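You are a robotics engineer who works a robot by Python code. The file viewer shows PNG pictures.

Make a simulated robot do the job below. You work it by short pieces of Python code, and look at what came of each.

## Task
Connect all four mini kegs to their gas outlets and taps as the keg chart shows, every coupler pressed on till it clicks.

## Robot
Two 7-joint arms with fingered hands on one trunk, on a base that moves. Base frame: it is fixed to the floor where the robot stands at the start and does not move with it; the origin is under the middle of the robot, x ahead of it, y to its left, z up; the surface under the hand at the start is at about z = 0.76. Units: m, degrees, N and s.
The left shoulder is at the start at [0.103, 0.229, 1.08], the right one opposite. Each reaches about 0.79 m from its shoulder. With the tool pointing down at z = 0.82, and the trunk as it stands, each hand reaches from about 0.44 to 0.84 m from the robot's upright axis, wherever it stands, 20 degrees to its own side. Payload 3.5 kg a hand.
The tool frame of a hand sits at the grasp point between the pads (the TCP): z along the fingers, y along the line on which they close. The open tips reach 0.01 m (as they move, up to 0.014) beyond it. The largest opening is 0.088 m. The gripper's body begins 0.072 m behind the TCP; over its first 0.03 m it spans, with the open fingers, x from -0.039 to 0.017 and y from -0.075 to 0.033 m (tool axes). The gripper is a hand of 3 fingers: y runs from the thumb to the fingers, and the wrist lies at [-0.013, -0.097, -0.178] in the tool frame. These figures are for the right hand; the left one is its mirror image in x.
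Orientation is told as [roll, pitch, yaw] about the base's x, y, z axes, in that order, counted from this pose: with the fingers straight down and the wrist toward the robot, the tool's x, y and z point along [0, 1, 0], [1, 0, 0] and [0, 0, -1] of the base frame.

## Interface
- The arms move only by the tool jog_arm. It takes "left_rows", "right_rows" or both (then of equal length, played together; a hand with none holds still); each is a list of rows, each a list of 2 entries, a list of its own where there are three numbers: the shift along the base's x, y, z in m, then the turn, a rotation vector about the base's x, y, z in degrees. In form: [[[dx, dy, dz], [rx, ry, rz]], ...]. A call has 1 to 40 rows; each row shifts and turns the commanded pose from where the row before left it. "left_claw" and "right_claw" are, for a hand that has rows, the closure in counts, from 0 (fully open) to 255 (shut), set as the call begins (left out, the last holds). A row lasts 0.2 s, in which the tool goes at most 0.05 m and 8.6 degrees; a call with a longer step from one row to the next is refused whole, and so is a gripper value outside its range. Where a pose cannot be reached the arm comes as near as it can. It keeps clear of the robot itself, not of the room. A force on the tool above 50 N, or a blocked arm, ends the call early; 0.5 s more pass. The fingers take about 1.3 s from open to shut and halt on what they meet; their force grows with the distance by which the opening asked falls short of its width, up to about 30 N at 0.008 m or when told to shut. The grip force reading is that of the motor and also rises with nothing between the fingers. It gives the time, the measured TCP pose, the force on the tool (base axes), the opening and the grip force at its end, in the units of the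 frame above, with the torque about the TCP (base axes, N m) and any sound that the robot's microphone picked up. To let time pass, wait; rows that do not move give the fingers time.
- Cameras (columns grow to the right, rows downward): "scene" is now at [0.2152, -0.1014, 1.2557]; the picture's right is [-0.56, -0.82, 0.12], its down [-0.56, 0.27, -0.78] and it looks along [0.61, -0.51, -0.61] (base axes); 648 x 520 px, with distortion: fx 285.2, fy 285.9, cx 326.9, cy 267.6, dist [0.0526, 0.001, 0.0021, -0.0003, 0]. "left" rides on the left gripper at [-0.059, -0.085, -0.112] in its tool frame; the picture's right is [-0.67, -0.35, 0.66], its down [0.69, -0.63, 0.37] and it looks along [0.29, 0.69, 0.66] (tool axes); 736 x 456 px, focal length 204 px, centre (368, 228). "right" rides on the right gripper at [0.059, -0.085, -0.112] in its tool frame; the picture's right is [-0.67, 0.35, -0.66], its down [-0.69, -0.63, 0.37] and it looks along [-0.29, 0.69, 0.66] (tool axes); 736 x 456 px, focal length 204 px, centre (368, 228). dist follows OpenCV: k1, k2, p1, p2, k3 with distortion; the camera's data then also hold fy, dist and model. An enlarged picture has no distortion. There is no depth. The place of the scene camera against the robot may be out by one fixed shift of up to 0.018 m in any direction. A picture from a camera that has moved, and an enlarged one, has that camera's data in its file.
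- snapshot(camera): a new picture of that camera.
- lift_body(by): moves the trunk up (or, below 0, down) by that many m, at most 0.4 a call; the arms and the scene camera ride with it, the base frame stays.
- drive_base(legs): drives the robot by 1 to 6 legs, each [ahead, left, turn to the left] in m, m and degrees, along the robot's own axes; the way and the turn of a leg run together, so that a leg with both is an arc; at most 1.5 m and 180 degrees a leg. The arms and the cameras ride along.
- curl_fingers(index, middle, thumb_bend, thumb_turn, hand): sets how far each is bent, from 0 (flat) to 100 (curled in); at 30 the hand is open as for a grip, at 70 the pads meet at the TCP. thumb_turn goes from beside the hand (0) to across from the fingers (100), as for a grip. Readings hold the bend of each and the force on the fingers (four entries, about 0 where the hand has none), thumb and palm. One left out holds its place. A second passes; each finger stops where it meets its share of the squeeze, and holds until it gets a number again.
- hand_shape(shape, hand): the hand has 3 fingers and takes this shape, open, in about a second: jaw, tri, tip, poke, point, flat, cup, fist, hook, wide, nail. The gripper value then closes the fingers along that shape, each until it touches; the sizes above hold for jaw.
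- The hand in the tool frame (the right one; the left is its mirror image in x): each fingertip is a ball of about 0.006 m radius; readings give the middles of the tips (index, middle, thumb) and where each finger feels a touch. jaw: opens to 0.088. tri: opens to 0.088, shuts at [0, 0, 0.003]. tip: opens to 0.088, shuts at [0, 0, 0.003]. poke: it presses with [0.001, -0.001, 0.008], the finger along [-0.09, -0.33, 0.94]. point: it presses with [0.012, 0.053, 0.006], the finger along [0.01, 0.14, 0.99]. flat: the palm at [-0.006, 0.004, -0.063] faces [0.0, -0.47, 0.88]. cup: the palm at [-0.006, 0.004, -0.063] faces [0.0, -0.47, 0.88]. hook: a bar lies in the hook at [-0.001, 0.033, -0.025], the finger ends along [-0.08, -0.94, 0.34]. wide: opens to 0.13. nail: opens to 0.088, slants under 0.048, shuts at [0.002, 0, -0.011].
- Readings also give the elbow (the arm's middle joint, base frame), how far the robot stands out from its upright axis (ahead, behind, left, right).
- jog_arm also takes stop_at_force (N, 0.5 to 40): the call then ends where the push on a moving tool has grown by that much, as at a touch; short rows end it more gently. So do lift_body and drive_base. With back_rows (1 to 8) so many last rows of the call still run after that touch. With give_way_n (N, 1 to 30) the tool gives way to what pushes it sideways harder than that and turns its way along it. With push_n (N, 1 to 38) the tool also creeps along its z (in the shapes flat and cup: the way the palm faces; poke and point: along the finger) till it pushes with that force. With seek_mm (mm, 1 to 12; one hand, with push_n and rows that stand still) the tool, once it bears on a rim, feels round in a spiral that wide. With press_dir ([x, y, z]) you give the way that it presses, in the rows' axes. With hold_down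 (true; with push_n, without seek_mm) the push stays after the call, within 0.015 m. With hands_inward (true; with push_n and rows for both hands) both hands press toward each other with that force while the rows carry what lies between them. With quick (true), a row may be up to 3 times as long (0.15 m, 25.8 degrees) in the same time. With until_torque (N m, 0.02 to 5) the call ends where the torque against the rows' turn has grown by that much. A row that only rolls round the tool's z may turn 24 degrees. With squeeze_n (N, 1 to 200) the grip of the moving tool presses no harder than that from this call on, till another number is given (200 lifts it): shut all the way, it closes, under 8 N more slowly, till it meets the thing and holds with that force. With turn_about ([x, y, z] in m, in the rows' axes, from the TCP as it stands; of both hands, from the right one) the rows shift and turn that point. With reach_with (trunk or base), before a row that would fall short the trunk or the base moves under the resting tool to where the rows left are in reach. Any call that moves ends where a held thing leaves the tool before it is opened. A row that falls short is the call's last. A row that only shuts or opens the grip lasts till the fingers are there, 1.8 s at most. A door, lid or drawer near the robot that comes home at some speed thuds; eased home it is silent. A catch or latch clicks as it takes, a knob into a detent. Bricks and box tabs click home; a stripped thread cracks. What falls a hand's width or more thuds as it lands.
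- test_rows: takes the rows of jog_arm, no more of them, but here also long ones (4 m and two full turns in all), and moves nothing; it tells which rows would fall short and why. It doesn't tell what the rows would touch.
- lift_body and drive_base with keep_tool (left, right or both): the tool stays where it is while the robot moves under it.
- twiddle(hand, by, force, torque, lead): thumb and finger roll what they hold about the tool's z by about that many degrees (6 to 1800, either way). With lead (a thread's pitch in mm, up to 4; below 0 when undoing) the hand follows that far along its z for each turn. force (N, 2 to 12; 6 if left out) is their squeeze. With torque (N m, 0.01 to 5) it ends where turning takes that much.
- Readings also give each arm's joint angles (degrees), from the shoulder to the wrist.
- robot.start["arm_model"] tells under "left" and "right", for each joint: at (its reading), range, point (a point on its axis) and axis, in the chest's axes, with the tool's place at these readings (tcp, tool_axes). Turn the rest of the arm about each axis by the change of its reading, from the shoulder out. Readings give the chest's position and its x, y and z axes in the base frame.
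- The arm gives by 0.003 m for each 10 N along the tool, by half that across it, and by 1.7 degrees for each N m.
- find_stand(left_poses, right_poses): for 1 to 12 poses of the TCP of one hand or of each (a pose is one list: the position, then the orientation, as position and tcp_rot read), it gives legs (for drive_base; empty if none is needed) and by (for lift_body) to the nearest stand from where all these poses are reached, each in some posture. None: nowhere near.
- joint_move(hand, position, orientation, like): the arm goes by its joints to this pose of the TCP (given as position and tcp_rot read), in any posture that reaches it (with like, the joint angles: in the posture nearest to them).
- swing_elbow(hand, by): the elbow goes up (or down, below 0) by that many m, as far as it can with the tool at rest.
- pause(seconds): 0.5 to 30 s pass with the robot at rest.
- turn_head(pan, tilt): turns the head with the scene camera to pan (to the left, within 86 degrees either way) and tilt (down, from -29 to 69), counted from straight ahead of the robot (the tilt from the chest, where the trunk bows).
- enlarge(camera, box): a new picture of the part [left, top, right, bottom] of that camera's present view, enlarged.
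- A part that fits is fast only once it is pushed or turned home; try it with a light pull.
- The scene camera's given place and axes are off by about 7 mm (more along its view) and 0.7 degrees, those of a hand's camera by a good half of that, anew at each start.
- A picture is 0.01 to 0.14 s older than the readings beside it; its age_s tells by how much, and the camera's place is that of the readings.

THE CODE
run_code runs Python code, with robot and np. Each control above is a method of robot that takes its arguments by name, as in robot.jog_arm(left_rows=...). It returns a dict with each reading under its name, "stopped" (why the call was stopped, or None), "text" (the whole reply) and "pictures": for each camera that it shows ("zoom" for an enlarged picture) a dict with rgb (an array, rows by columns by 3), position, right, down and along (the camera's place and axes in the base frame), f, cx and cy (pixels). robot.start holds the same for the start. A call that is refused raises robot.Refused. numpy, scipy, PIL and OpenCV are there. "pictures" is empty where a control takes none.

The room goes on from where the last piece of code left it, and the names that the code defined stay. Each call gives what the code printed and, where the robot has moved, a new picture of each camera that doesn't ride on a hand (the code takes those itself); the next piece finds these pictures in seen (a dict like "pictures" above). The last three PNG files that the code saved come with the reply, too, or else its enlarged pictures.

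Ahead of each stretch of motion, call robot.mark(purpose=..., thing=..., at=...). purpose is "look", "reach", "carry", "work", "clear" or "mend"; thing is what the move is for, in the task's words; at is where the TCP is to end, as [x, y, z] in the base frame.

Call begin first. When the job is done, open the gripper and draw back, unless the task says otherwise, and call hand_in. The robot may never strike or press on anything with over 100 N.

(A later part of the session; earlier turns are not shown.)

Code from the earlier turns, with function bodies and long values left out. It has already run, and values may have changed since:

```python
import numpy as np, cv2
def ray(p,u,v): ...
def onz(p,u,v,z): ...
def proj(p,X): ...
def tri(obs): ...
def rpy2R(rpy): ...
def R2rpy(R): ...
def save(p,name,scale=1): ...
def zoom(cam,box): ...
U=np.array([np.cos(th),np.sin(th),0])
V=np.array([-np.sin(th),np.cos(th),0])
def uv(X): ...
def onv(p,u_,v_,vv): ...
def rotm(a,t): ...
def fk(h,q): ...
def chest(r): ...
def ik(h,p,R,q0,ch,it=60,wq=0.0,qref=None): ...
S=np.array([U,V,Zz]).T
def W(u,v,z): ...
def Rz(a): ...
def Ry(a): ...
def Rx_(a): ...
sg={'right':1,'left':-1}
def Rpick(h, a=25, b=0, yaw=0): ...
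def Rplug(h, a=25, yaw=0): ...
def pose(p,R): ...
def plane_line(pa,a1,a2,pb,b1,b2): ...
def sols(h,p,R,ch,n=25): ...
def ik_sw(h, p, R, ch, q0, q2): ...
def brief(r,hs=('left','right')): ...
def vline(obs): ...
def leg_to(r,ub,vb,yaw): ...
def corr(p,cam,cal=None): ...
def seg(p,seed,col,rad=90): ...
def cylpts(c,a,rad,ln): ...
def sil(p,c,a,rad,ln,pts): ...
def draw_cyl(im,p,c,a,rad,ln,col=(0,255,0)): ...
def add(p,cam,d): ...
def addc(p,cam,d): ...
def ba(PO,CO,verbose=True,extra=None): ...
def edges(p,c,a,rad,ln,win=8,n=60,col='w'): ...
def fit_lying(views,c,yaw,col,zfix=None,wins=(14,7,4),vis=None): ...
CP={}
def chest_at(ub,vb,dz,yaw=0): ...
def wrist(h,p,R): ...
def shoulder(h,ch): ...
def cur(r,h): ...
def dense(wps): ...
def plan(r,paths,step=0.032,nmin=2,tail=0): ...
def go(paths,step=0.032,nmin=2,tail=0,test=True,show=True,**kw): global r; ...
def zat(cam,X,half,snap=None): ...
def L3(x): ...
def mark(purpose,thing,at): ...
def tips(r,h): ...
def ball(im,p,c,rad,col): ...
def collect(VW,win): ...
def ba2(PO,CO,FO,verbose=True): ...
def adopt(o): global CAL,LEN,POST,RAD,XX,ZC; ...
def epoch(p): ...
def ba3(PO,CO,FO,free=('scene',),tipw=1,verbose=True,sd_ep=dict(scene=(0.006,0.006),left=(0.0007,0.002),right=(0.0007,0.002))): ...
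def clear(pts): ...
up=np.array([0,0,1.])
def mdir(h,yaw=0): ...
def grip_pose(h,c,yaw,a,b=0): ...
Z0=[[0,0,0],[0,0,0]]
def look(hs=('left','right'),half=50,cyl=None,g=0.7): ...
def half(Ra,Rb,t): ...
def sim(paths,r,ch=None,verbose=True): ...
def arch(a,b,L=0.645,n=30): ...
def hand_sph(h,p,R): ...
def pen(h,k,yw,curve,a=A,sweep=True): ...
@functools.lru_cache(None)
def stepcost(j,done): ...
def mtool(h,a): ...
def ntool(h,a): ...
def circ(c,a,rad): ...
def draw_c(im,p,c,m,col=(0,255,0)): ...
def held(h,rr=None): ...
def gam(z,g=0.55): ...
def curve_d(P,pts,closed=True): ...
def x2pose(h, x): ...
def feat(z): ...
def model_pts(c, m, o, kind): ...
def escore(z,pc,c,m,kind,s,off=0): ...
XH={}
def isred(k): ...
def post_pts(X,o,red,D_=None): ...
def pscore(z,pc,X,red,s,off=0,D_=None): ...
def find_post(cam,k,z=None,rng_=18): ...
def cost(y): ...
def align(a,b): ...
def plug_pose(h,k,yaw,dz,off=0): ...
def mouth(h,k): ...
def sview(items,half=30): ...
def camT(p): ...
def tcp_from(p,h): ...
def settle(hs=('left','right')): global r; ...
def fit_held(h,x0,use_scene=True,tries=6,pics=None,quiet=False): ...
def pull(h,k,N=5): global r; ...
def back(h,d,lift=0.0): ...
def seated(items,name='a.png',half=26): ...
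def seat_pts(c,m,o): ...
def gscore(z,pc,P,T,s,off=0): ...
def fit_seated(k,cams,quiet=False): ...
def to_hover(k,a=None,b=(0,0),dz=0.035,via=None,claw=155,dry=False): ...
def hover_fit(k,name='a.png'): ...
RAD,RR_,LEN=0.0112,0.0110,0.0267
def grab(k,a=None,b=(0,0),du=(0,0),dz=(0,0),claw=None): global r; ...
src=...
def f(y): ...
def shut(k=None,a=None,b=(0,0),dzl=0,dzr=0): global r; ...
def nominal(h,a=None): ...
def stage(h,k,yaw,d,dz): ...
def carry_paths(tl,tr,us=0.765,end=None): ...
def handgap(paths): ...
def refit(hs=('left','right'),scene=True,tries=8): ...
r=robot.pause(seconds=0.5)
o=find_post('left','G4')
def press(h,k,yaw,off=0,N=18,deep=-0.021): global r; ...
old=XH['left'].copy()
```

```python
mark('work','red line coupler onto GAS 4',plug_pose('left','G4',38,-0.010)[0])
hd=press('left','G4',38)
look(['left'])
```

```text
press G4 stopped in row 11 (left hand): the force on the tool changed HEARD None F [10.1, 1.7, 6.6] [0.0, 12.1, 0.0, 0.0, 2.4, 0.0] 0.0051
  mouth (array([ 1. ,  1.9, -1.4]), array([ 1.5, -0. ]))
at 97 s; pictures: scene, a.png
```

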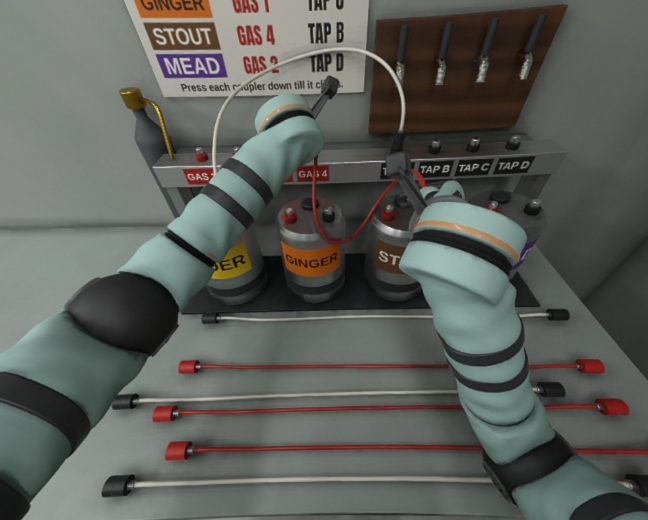

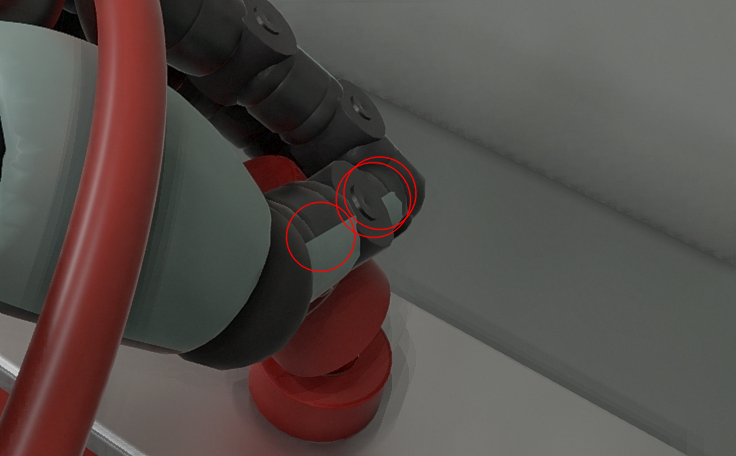

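```python
print(r['text'])
r=robot.pause(seconds=0.5);brief(r)
for h in sg: print(h,r[h+'_finger forces'],r[h+'_fingertips'],r.get(h+'_touch'),r[h+'_bend'],r.get(h+'_mean force'))
save(gam(zoom('left',[200,130,520,370]),0.7),'l.png');save(robot.snapshot(camera='right')['pictures']['right'],'r.png');save(gam(zoom('scene',[250,70,480,280]),0.8),'s.png')
```

```text
t: 96.4
left_position: [0.8866, -0.4538, 1.0436]
left_tcp_rot: [-57.5, -4.5, 34.3]
left_ft_force: [10.1, 1.7, 6.6]
left_moment: [0.07, -0.16, -0.07]
left_opening: 0.0051
left_finger_force: 29.8
left_shape: jaw
left_bend: [71.0, 65.0, 70.0, 100.0]
left_finger forces: [0.0, 12.1, 0.0, 0.0, 2.4, 0.0]
left_fingertips: [[-0.0039, 0.0061, 0.0017], [0.0112, 0.0099, 0.0038], [-0.0041, 0.0029, -0.0021]]
left_touch: [-, [0.0116, 0.0069, 0.0023], [0.0001, -0.0037, -0.0173]]
left_joint angles: [86.5, 14.2, -26.2, 56.2, 20.1, -75.3, 133.0]
left_elbow: [0.5384, -0.1454, 1.0292]
right_position: [0.635, -0.5259, 1.0397]
right_tcp_rot: [62.7, -2.3, -77.5]
right_ft_force: [-0.1, 0.3, 0.7]
right_moment: [0.02, 0.0, 0.02]
right_opening: 0.0002
right_finger_force: 29.6
right_shape: jaw
right_bend: [73.0, 72.0, 70.0, 100.0]
right_finger forces: [0.0, 0.1, 0.0, 0.1, 0.0, 0.2]
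right_fingertips: [[0.0045, -0.0029, 0.0004], [-0.0094, -0.0022, 0.0033], [-0.0018, 0.0094, -0.0012]]
right_joint angles: [52.9, 7.6, -14.9, 124.8, 20.1, -125.0, 140.1]
right_elbow: [0.3253, -0.5353, 0.8694]
left joints allow a turn about the tool's z of: [100.0, -20.0]
trunk travel left (down, up): [-0.169, 0.285]
robot x, y, heading: [0.1017, -0.2236, -17.3]
stands out: [0.834, 0.258, 0.287, 0.318]
chest position: [0.1517, -0.2552, 1.0884]
chest axes: [[0.9294, -0.2863, -0.2329], [0.2976, 0.9546, 0.0142], [0.2183, -0.0825, 0.9724]]
head pan, tilt: [-0.1, 31.9]
stopped in row 11 (left hand): the force on the tool changed by as much as was asked; the commanded pose now lies on the row's line, as far along as the tool got
t 99.9 stopped None base [0.1016, -0.2237, -17.3] chest [0.1513, -0.2555, 1.0902]
  left uvz [ 0.9798 -0.1689  1.043 ] rot [-57.1, -3.7, 34.3] F [6.0, 0.5, 7.0] open 0.005 gf 30.2 elb [0.555 0.021 1.032] q [86.8, 14.0, -25.9, 55.7, 20.7, -75.8, 132.8]
  right uvz [ 0.7623 -0.3135  1.0399] rot [62.7, -2.3, -77.5] F [-0.1, 1.0, -0.1] open 0.0002 gf 30.2 elb [ 0.467 -0.414  0.869] q [52.9, 7.6, -15.0, 124.8, 20.1, -125.0, 140.1]
right [0.1, 0.0, 0.0, 0.0, 0.1, 0.2] [[0.0058, -0.0034, 0.0008], [-0.0094, -0.0022, 0.0033], [-0.0018, 0.0094, -0.0012]] None [73.0, 72.0, 70.0, 100.0] [0.33, -0.07, -0.57]
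left [0.0, 9.5, 0.1, 0.0, 2.8, 0.0] [[-0.0057, 0.0062, 0.0025], [0.0044, 0.0083, 0.0031], [-0.0031, 0.0047, -0.0033]] [None, [0.006, 0.0059, 0.0021], [0.0004, -0.0037, -0.0186]] [71.0, 67.0, 71.0, 100.0] [6.73, 0.12, 6.36]
at 102 s; pictures: scene, l.png, r.png, s.png
```

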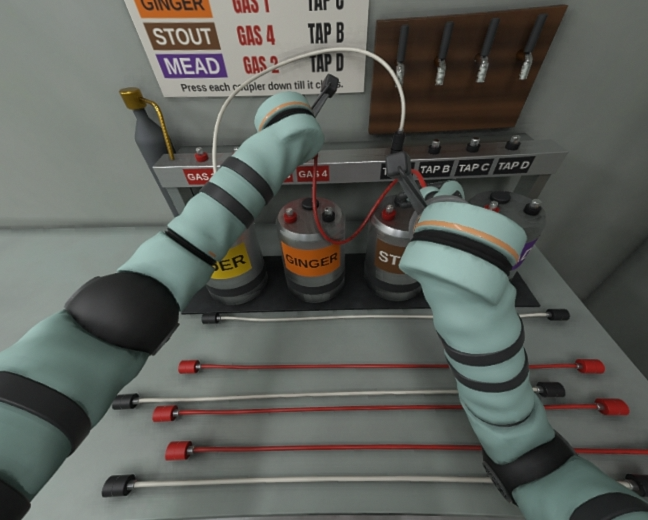

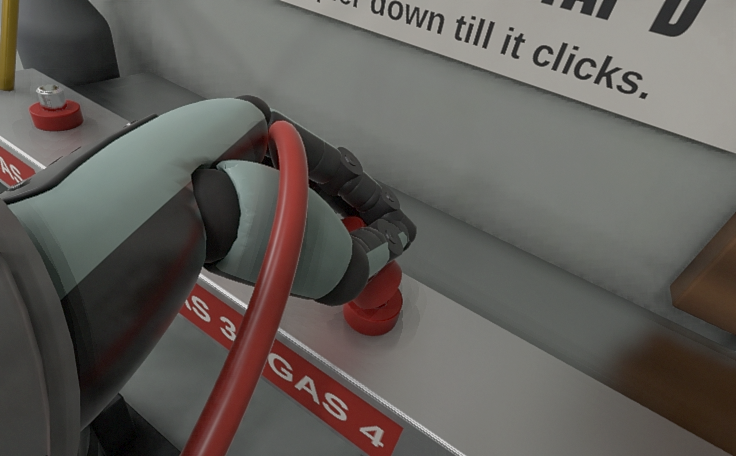

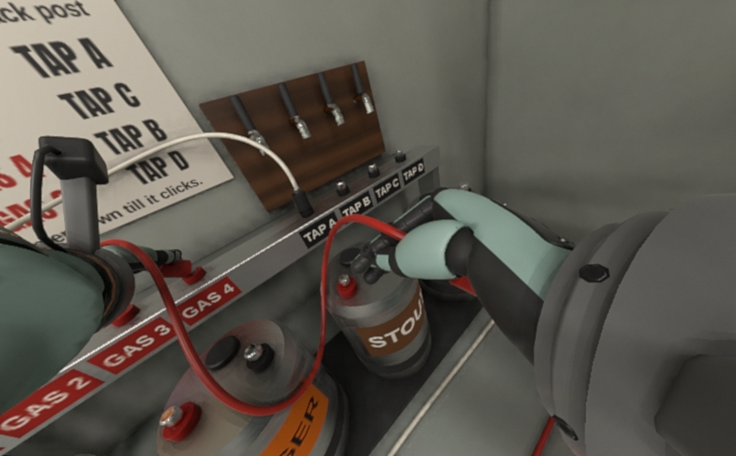

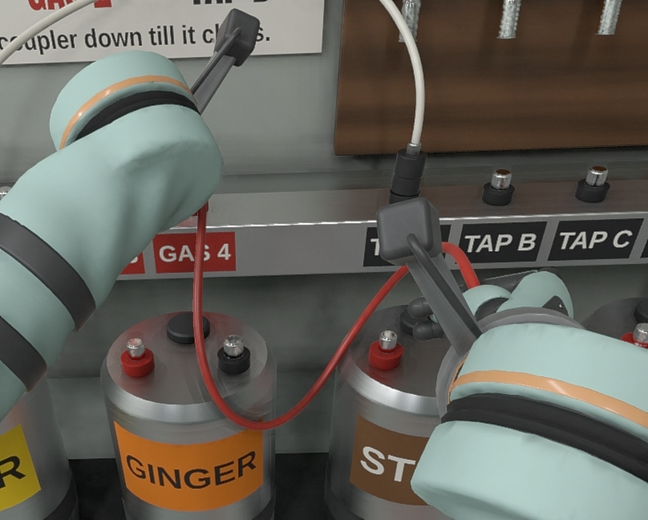

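```python
settle();pl,Rl=cur(r,'left');pr,Rr=cur(r,'right')
paths={'left':[(pl+0.03*up-0.01*U,Rl),(W(0.86,-0.14,1.11),Rl),(W(0.74,-0.07,1.08),Rplug('left',30,30))],'right':[(W(0.73,-0.39,1.06),Rplug('right',30,30))]}
sim(paths,r);handgap(paths)
mark('mend','red line slipped in both hands: take it back to the bench',paths['left'][-1][0])
go(paths,step=0.022);settle()
for h in sg: print(h,r[h+'_finger forces'],r[h+'_fingertips'],r.get(h+'_touch'),r.get('heard'))
for h in sg: save(gam(robot.snapshot(camera=h)['pictures'][h],0.8),h[0]+'.png')
```

```text
left 11 maxerr 0.0001 min table 0.125 min rack 0.685 qend [  59.    2.   -7.  130.   33. -145.  143.] q6 min -145.0
right 11 maxerr 0.0002 min table 0.095 min rack 0.318 qend [  53.    4.    3.  136.   35. -140.  131.] q6 min -140.0
every row is in reach
left fingertips at the last pose, as now bent (base frame): [[0.694, -0.287, 1.082], [0.692, -0.283, 1.073], [0.688, -0.284, 1.082]]
right fingertips at the last pose, as now bent (base frame): [[0.584, -0.586, 1.063], [0.579, -0.588, 1.05], [0.581, -0.599, 1.058]]
hand gap 0.109 keg gap 0.078
t 108.3 stopped None base [0.1016, -0.2237, -17.3] chest [0.1507, -0.2555, 1.0906]
  left uvz [ 0.7404 -0.0709  1.0771] rot [-59.6, 0.0, 43.0] F [-0.4, 0.9, -0.2] open 0.0 gf 29.8 elb [0.481 0.024 0.89 ] q [58.4, 4.3, -8.2, 128.7, 34.3, -144.0, 145.6]
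  right uvz [ 0.7288 -0.3904  1.059 ] rot [59.9, 0.1, -77.5] F [-0.5, -0.2, -0.6] open 0.0002 gf 30.0 elb [ 0.469 -0.428  0.867] q [52.0, 8.8, 0.5, 135.1, 38.6, -139.7, 136.2]
   err left [ 0.4 -0.9 -2.9] 0.5
   err right [-1.2 -0.4 -1. ] 0.2
   out [0.588, 0.258, 0.289, 0.321] {}
right [0.1, 0.0, 0.0, 0.0, 0.1, 0.2] [[0.0049, -0.0029, 0.0009], [-0.0094, -0.0022, 0.0033], [-0.0018, 0.0094, -0.0012]] None None
left [0.1, 0.1, 0.0, 0.1, 0.0, 0.1] [[-0.005, -0.0046, 0.0009], [0.0091, 0.0001, 0.0031], [0.0016, 0.0019, 0.0017]] None None
at 108 s; pictures: scene, r.png, l.png
```

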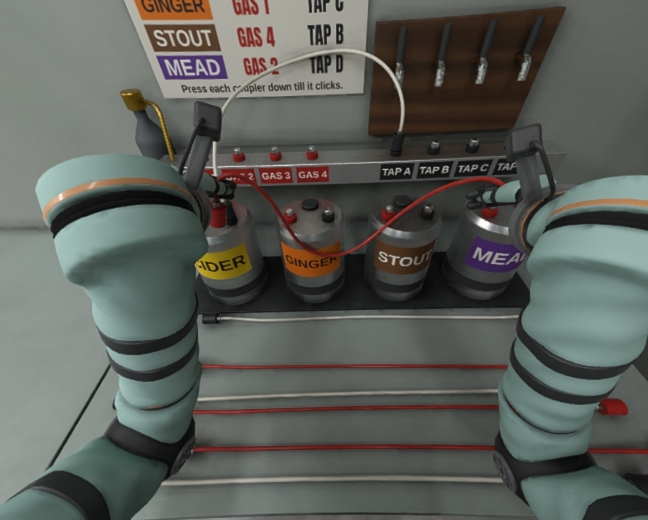

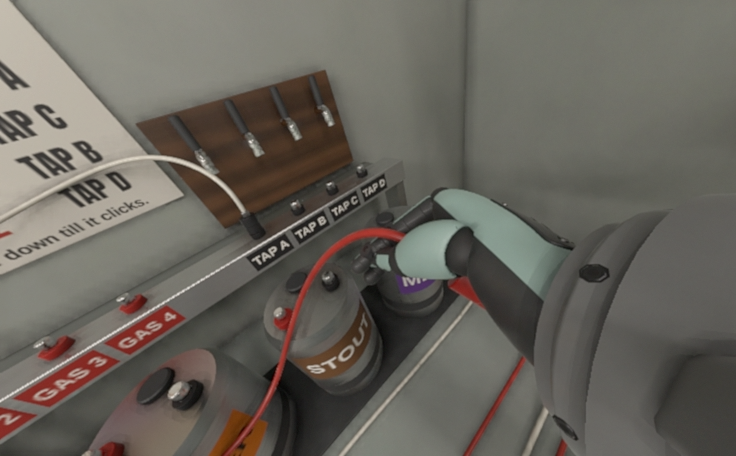

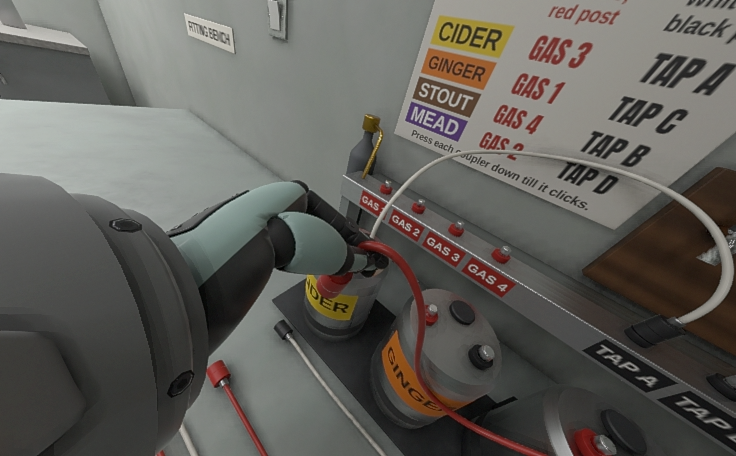

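```python
A=15
pl,Rl=cur(r,'left');pr,Rr=cur(r,'right');TL=Rpick('left',A);TR=Rpick('right',A)
paths={'left':[(W(0.715,-0.02,0.93),half(Rl,TL,0.25)),(W(0.697,0.025,0.845),half(Rl,TL,0.75)),(W(0.695,0.055,0.797),TL)],
'right':[(W(0.715,-0.45,0.92),half(Rr,TR,0.25)),(W(0.70,-0.495,0.845),half(Rr,TR,0.75)),(W(0.698,-0.52,0.797),TR)]}
sim(paths,r);handgap(paths)
mark('mend','red line: lay it back on the bench',paths['right'][-1][0])
go(paths,step=0.025);settle()
for h in sg: save(gam(robot.snapshot(camera=h)['pictures'][h],0.8),h[0]+'.png')
```

```text
left 21 maxerr 0.0003 min table 0.08 min rack 0.7 qend [  39.   49.  -30.  120.   58. -114.   82.] q6 min -144.0
right 21 maxerr 0.0002 min table 0.068 min rack 0.098 qend [  30.   53.  -17.  119.   58. -106.   67.] q6 min -140.0
every row is in reach
left fingertips at the last pose, as now bent (base frame): [[0.674, -0.156, 0.796], [0.682, -0.144, 0.798], [0.682, -0.151, 0.797]]
right fingertips at the last pose, as now bent (base frame): [[0.509, -0.697, 0.793], [0.506, -0.711, 0.795], [0.519, -0.707, 0.797]]
hand gap 0.207 keg gap 0.042
t 114.8 stopped None base [0.1016, -0.2237, -17.3] chest [0.1505, -0.2553, 1.0904]
  left uvz [0.6955 0.0555 0.7992] rot [14.9, 0.2, -17.3] F [-0.2, 0.4, 0.7] open 0.0 gf 30.7 elb [0.405 0.254 0.912] q [39.3, 49.7, -31.1, 119.5, 57.8, -112.4, 81.7]
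  right uvz [ 0.6963 -0.5179  0.7945] rot [-14.6, 0.4, -17.1] F [0.5, 0.0, -0.3] open 0.0002 gf 29.8 elb [ 0.365 -0.644  0.909] q [30.4, 53.2, -18.5, 118.1, 57.2, -104.9, 67.0]
   err left [0.5 0.5 2.2] 0.2
   err right [-1.7  2.1 -2.5] 0.6
   out [0.568, 0.258, 0.498, 0.553] {}
at 115 s; pictures: scene, r.png, l.png
```

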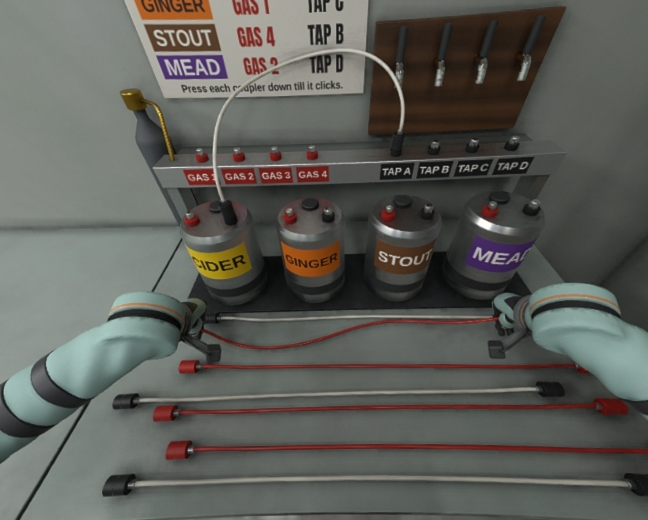

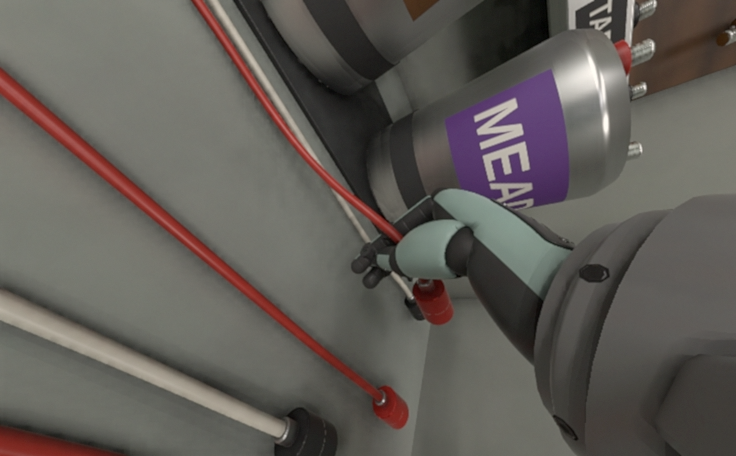

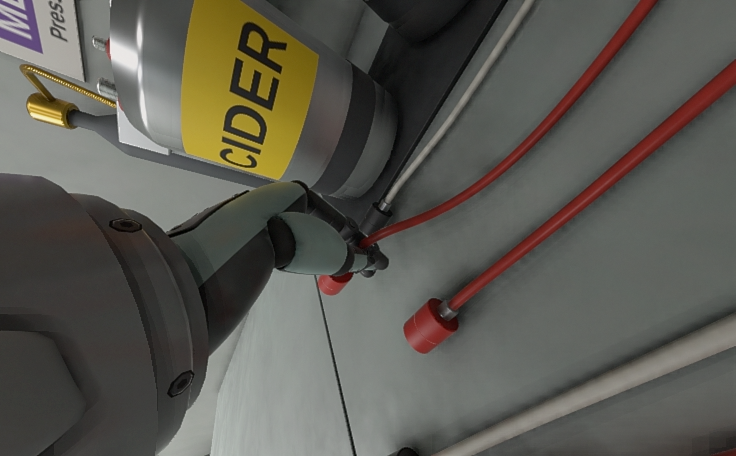

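```python
r=robot.swing_elbow(hand='right',by=-0.06);brief(r,['right']);settle()
paths={'left':[(W(0.692,0.068,0.779),TL)],'right':[(W(0.686,-0.535,0.779),TR)]}
sim(paths,r)
go(paths,step=0.012);settle()
r=robot.jog_arm(left_rows=[Z0],right_rows=[Z0],left_claw=135,right_claw=135);brief(r);settle();print(r.get('heard'))
for h in sg: save(gam(robot.snapshot(camera=h)['pictures'][h],0.8),h[0]+'.png')
```

```text
t 116.1 stopped None base [0.1016, -0.2237, -17.3] chest [0.1504, -0.256, 1.0909]
  right uvz [ 0.6962 -0.5178  0.7945] rot [-14.6, 0.4, -17.1] F [-0.6, 0.7, 1.0] open 0.0002 gf 29.4 elb [ 0.354 -0.59   0.854] q [26.8, 37.6, -6.1, 117.8, 52.0, -112.8, 55.1]
left 2 maxerr 0.0002 min table 0.155 min rack 0.794 qend [  37.   52.  -32.  120.   54. -107.   80.] q6 min -110.0
right 2 maxerr 0.0 min table 0.1 min rack 0.138 qend [  22.   40.   -5.  119.   50. -108.   53.] q6 min -111.0
every row is in reach
left fingertips at the last pose, as now bent (base frame): [[0.677, -0.145, 0.777], [0.685, -0.132, 0.778], [0.684, -0.14, 0.778]]
right fingertips at the last pose, as now bent (base frame): [[0.493, -0.711, 0.778], [0.486, -0.723, 0.782], [0.505, -0.721, 0.782]]
t 117.4 stopped None base [0.1016, -0.2237, -17.3] chest [0.1505, -0.2562, 1.0908]
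  left uvz [0.6936 0.0679 0.7791] rot [14.9, 0.2, -17.3] F [-0.3, 0.9, 0.8] open 0.0 gf 30.2 elb [0.393 0.258 0.914] q [37.4, 51.8, -32.7, 118.1, 54.1, -106.0, 79.7]
  right uvz [ 0.6858 -0.537   0.7798] rot [-14.7, -0.2, -17.3] F [0.6, -1.1, -0.7] open 0.0002 gf 30.4 elb [ 0.33  -0.604  0.855] q [22.2, 39.7, -4.8, 118.4, 49.7, -106.4, 52.1]
   err left [ 1.6 -0.1  0.1] 0.2
   err right [-0.2 -2.   0.8] 0.4
   out [0.565, 0.258, 0.508, 0.509] {}
t 118.9 stopped None base [0.1016, -0.2237, -17.3] chest [0.1503, -0.2563, 1.0909]
  left uvz [0.6935 0.0677 0.7794] rot [15.0, 0.2, -17.3] F [-0.2, -0.3, -0.2] open 0.0419 gf 0.1 elb [0.393 0.258 0.914] q [37.4, 51.8, -32.8, 118.1, 54.1, -106.0, 79.7]
  right uvz [ 0.6858 -0.5369  0.7799] rot [-14.7, -0.2, -17.3] F [-0.5, -0.1, 0.8] open 0.0406 gf 0.0 elb [ 0.33  -0.604  0.855] q [22.2, 39.7, -4.9, 118.4, 49.7, -106.5, 52.2]
None
at 119 s; pictures: scene, r.png, l.png
```

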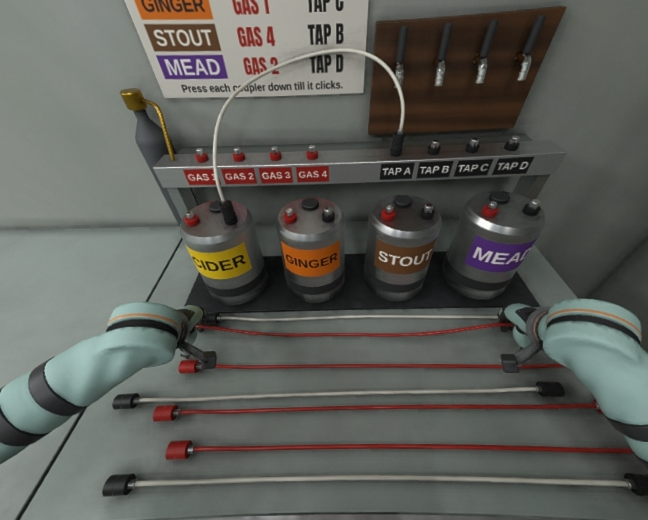

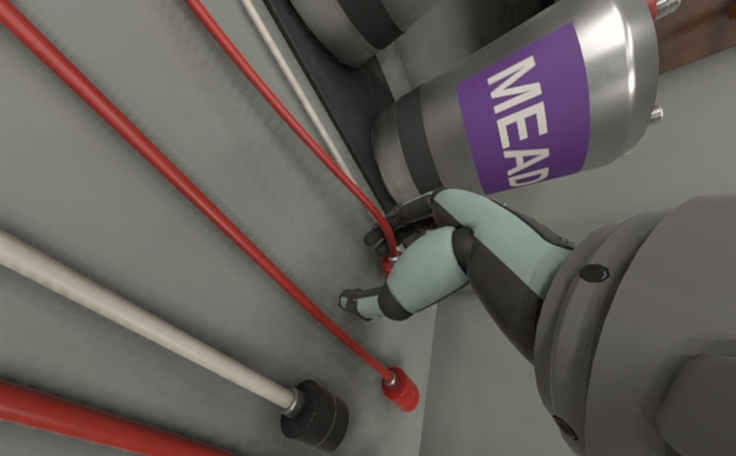

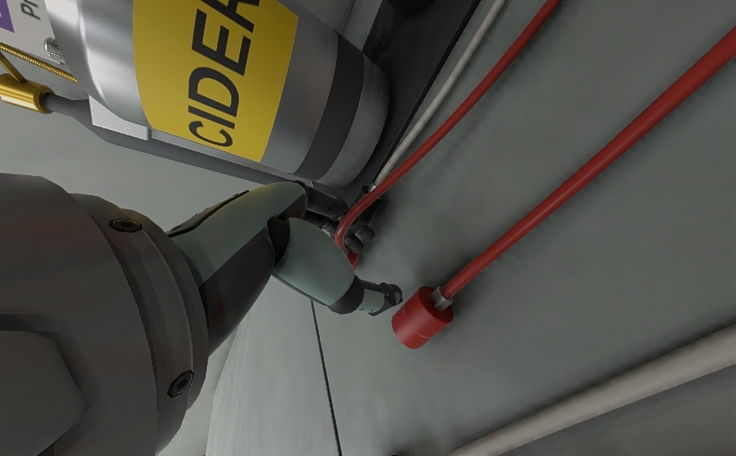

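```python
save(np.hstack([gam(zoom('left',[280,170,440,290]),0.6),gam(zoom('right',[310,185,470,305]),0.6)]),'a.png')
save(np.hstack([gam(zoom('scene',[150,280,250,360]),0.7),gam(zoom('scene',[470,280,570,360]),0.7)]),'s.png')
```

```text
at 119 s; pictures: a.png, s.png
```

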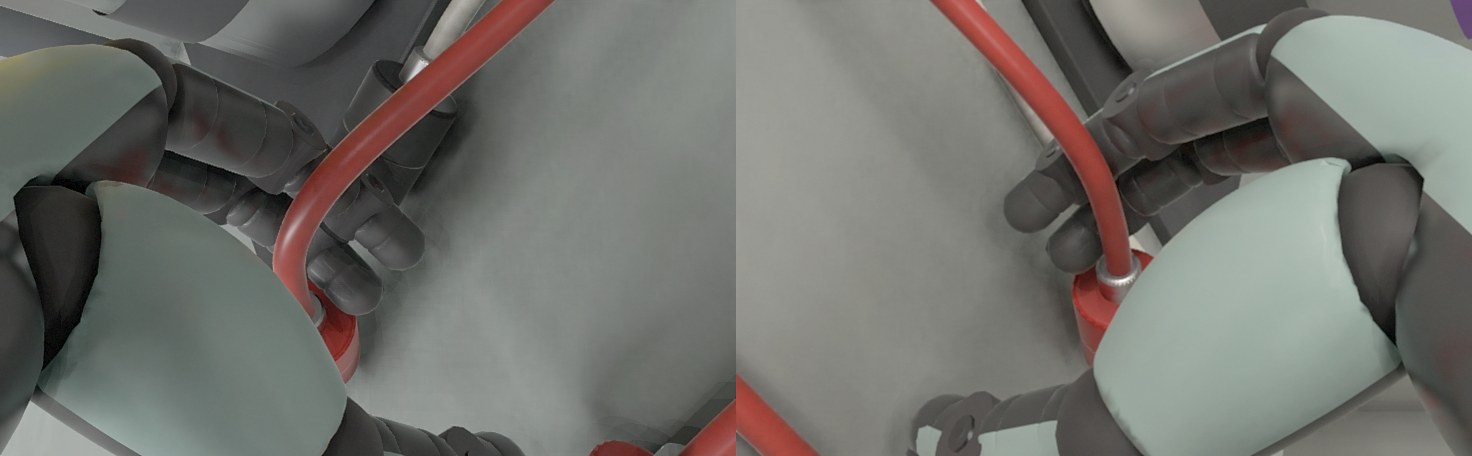

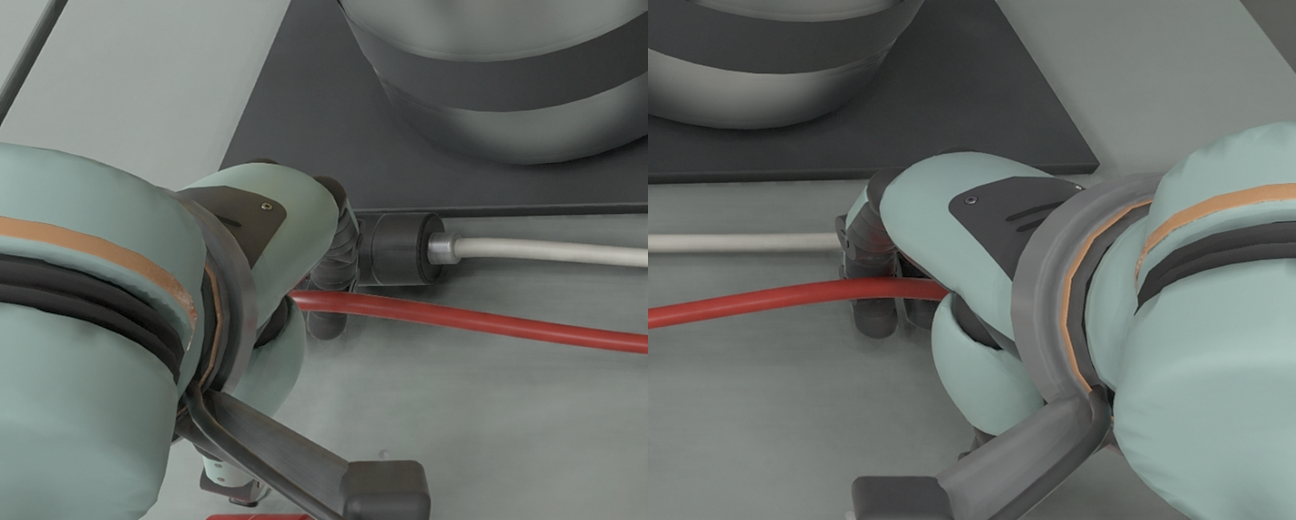

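```python
paths={'left':[(W(0.685,0.068,0.803),TL),(W(0.668,0.072,0.812),Rpick('left',A,-8))],'right':[(W(0.678,-0.538,0.803),TR),(W(0.662,-0.542,0.812),Rpick('right',A,-8))]}
go(paths,step=0.008,left_claw=0,right_claw=0,tail=2);settle()
for h in sg: save(gam(robot.snapshot(camera=h)['pictures'][h],0.8),h[0]+'.png')
```

```text
t 121.6 stopped None base [0.1016, -0.2237, -17.3] chest [0.1499, -0.2561, 1.0909]
  left uvz [0.6701 0.0711 0.811 ] rot [15.3, -7.9, -17.2] F [0.1, -0.3, 0.5] open 0.0827 gf 0.1 elb [0.371 0.283 0.917] q [32.3, 55.3, -30.4, 129.4, 48.4, -108.1, 85.2]
  right uvz [ 0.6651 -0.5424  0.8133] rot [-15.0, -8.2, -17.4] F [-0.3, 0.4, 0.4] open 0.0806 gf 0.0 elb [ 0.3   -0.615  0.853] q [15.9, 41.1, -0.7, 128.4, 46.0, -103.1, 52.8]
   err left [ 2.1 -0.9 -1. ] 0.3
   err right [ 3.1 -0.4  1.3] 0.2
   out [0.566, 0.258, 0.523, 0.52] {}
at 123 s; pictures: scene, r.png, l.png
```

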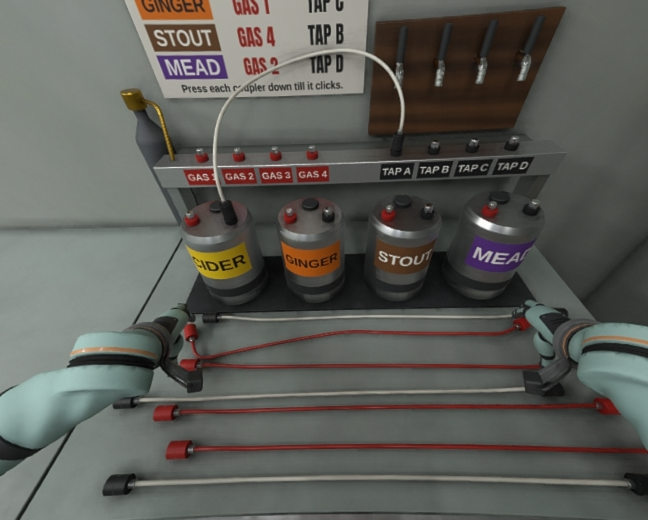

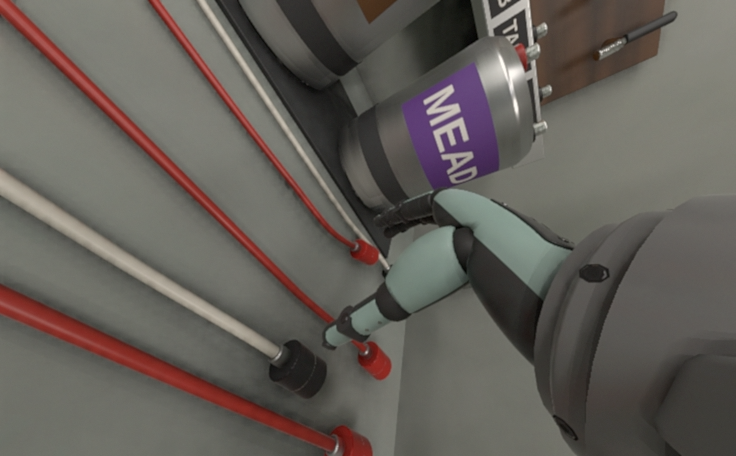

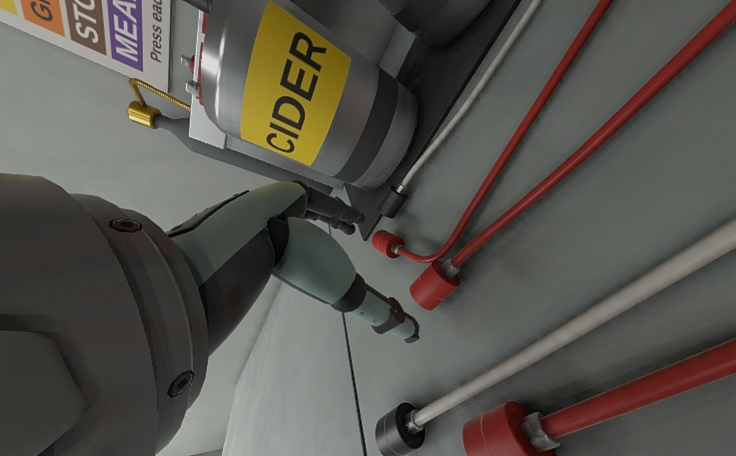

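```python
src=src.replace("y[3]/0.1","(y[3]-np.radians(yaw))/0.3");exec(src)
ZC=0.7722
Lp=robot.snapshot(camera='left')['pictures']['left'];Rp=robot.snapshot(camera='right')['pictures']['right']
vis={}
for h,p_,px,px2 in(('left',Lp,(386,244),(403,252)),('right',Rp,(364,253),(349,244))):
    pc=corr(p_,h);c=onz(pc,*px,ZC);f_=onz(pc,*px2,ZC);m=c-f_;m/=np.linalg.norm(m);mm=-sg[h]*m
    yw=np.degrees(np.arctan2(-(mm@U),mm@V));print(h,uv(c),yw)
    z=zat(h,c,36);zs=zat('scene',c,30)
    c,yw,e,E=fit_lying([(z,h)],c,yw,'r',zfix=ZC,vis=vis,wins=(25,12,6,4));print(uv(c),yw,e);CP['r4'+h[0].upper()]=(c,yw)
    im=zs['rgb'].copy();draw_cyl(im,corr(zs,'scene'),c,Rz(yw)@V,RAD,LEN);save(im,h[0]+'.png')
save(np.hstack(list(vis.values())),'a.png')
```

```text
left [0.7179 0.0853 0.7722] -61.651053694906
[0.7173 0.0837 0.7722] -64.06206519541335 0.5642533333743778
right [ 0.7281 -0.5771  0.7722] 25.674527536743987
[ 0.7299 -0.5783  0.7722] 26.13353612732963 1.1580303560508938
at 128 s; pictures: l.png, r.png, a.png
```

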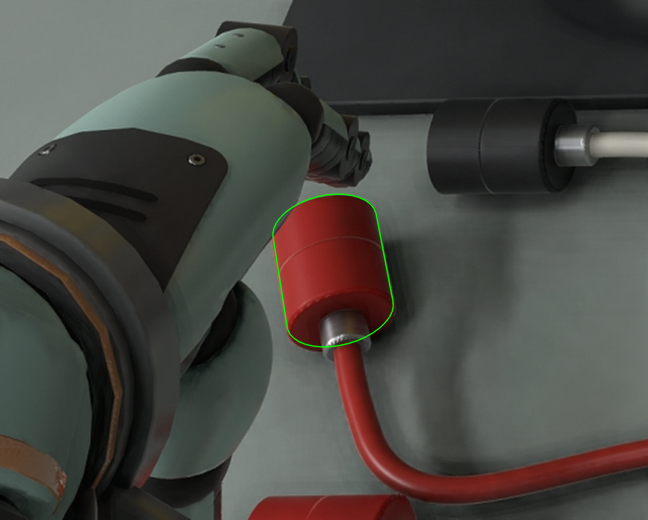

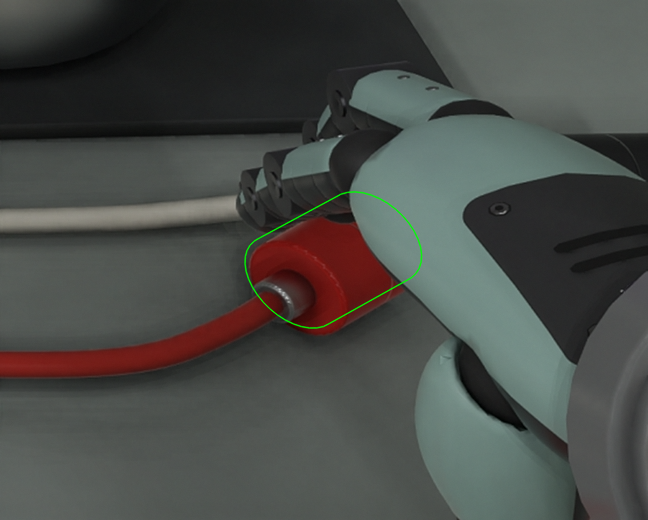

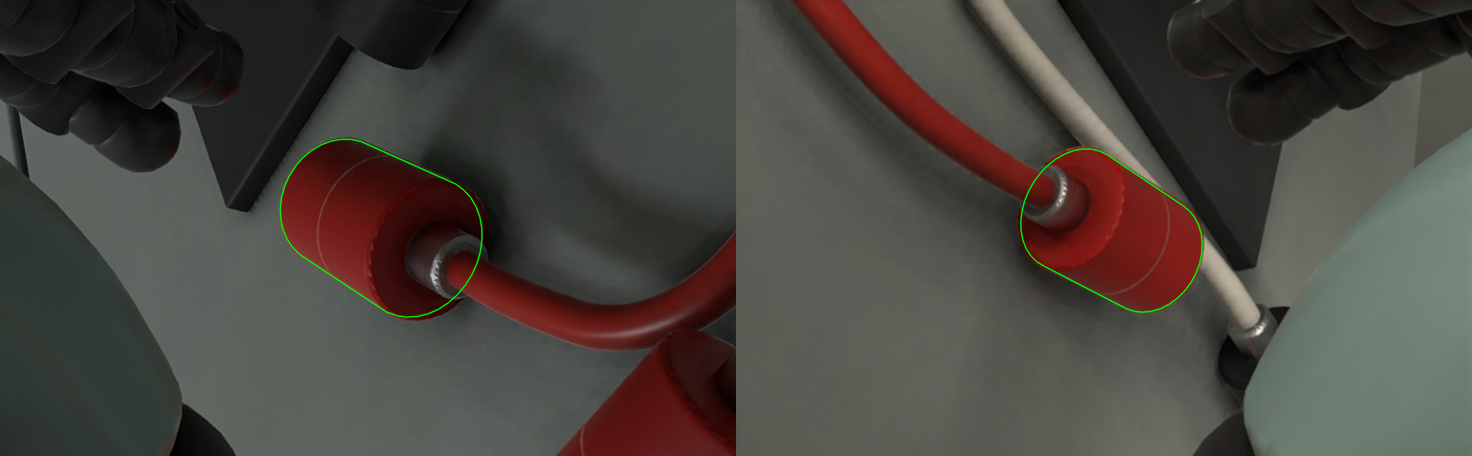

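```python
def grip_pose(h,c,yaw,a,b=0): return c-0.004*mdir(h,yaw)+0.0045*up,Rpick(h,a,b,yaw)
paths={h:[(grip_pose(h,*CP['r4'+h[0].upper()],A)[0]+0.032*up,grip_pose(h,*CP['r4'+h[0].upper()],A)[1])] for h in sg}
sim(paths,r);handgap(paths)
```

```text
right 14 maxerr 0.0001 min table 0.118 min rack 0.091 qend [ 26.  52.   0. 107.  71. -87.  15.] q6 min -104.0
left 14 maxerr 0.0001 min table 0.168 min rack 0.794 qend [ 43.  75. -37. 107.  97. -53. -20.] q6 min -106.0
every row is in reach
left fingertips at the last pose, as now bent (base frame): [[0.71, -0.181, 0.804], [0.724, -0.181, 0.808], [0.699, -0.083, 0.807]]
right fingertips at the last pose, as now bent (base frame): [[0.571, -0.753, 0.804], [0.574, -0.767, 0.806], [0.473, -0.773, 0.807]]
hand gap 0.405 keg gap 0.023
at 130 s; pictures: scene
```

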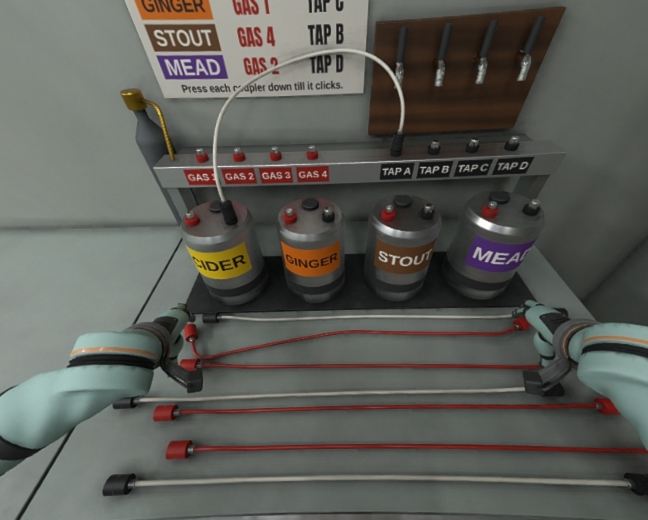

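```python
def swung(r,h,by):
    ch=chest(r);q=np.array(r[h+'_joint angles']);X,Rx,pts,_=fk(h,q);p=ch[1]@X+ch[0];R=ch[1]@Rx;z0=(ch[1]@pts[3]+ch[0])[2];best=(abs(by),q)
    for i in range(40):
        q,e,P=ik_sw(h,p,R,ch,q,q[1]+2*np.sign(by));d=abs(P[3][2]-z0-by)
        if e>1e-3: break
        if d<best[0]: best=(d,q.copy())
    r2=dict(r);r2[h+'_joint angles']=list(best[1]);return r2
for by in(-0.03,-0.05): sim({'right':paths['right']},swung(r,'right',by))
mark('mend','red line: grip both couplers anew',paths['right'][-1][0])
r=robot.swing_elbow(hand='right',by=-0.04);brief(r,['right']);settle()
sim(paths,r)
```

```text
right 6 maxerr 0.0 min table 0.099 min rack 0.119 qend [ 26.  44.   6. 107.  70. -95.  12.] q6 min -106.0
every row is in reach
right fingertips at the last pose, as now bent (base frame): [[0.571, -0.754, 0.805], [0.574, -0.767, 0.806], [0.473, -0.773, 0.807]]
right 6 maxerr 0.0002 min table 0.083 min rack 0.154 qend [  28.   35.   13.  107.   68. -103.    8.] q6 min -109.0
every row is in reach
right fingertips at the last pose, as now bent (base frame): [[0.571, -0.754, 0.805], [0.574, -0.767, 0.806], [0.473, -0.773, 0.807]]
t 134.2 stopped None base [0.1016, -0.2237, -17.3] chest [0.15, -0.2555, 1.0911]
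  right uvz [ 0.6647 -0.5418  0.8123] rot [-14.9, -8.1, -17.3] F [0.6, -0.2, -0.4] open 0.0806 gf 0.0 elb [ 0.298 -0.557  0.817] q [16.6, 26.9, 6.9, 128.4, 42.6, -107.0, 40.1]
right 14 maxerr 0.0002 min table 0.091 min rack 0.135 qend [ 27.  40.   9. 107.  69. -98.  10.] q6 min -108.0
left 14 maxerr 0.0001 min table 0.168 min rack 0.794 qend [ 43.  74. -37. 107.  96. -53. -20.] q6 min -106.0
every row is in reach
left fingertips at the last pose, as now bent (base frame): [[0.71, -0.181, 0.804], [0.724, -0.181, 0.808], [0.699, -0.083, 0.807]]
right fingertips at the last pose, as now bent (base frame): [[0.571, -0.753, 0.805], [0.574, -0.767, 0.806], [0.473, -0.773, 0.807]]
at 135 s; pictures: scene
```

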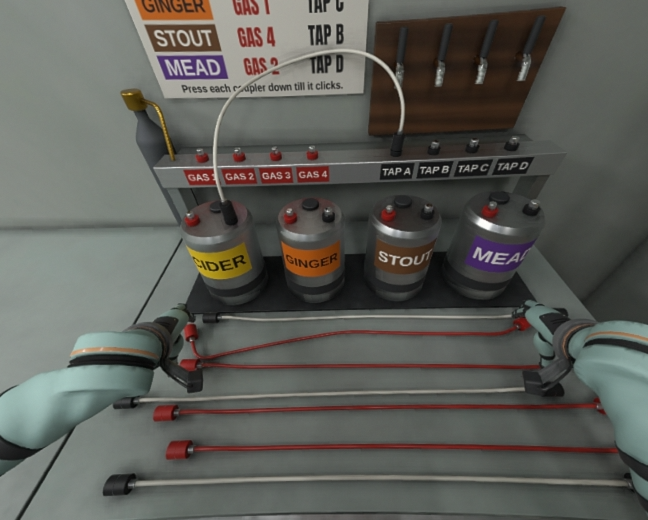

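```python
go(paths,left_claw=162,right_claw=162,tail=1);settle();hover_fit('r4')
print([r[h+'_fingertips'] for h in sg])
```

```text
t 141.0 stopped None base [0.1016, -0.2237, -17.3] chest [0.1505, -0.2561, 1.091]
  right uvz [ 0.7265 -0.5749  0.8083] rot [-15.0, -0.1, 8.9] F [0.8, 0.9, -0.8] open 0.0334 gf 0.0 elb [ 0.349 -0.612  0.869] q [26.4, 41.3, 7.8, 106.3, 68.5, -95.7, 10.1]
  left uvz [0.7153 0.0837 0.8074] rot [14.9, -0.4, -81.2] F [-1.2, -0.1, -0.5] open 0.0304 gf 0.1 elb [0.379 0.321 1.01 ] q [42.1, 73.3, -36.4, 105.7, 96.4, -53.1, -20.9]
   err right [-1.6 -0.1 -0.4] 0.1
   err left [ 1.5  1.8 -1.3] 0.4
   out [0.614, 0.258, 0.559, 0.512] {}
r4L [0.717  0.0846 0.7722] was [0.7173 0.0837 0.7722] -65.4 1.07 53 clear (np.float64(0.219), np.float64(0.794))
r4R [ 0.7281 -0.5768  0.7722] was [ 0.7299 -0.5783  0.7722] 26.3 0.97 48 clear (np.float64(0.112), np.float64(0.129))
[[[0.0051, 0.0228, 0.0029], [-0.0092, 0.0217, 0.0029], [-0.0003, -0.0228, 0.0012]], [[-0.0051, 0.0222, 0.0034], [0.0081, 0.0225, 0.0031], [-0.0006, -0.0234, 0.0025]]]
at 141 s; pictures: scene, a.png
```

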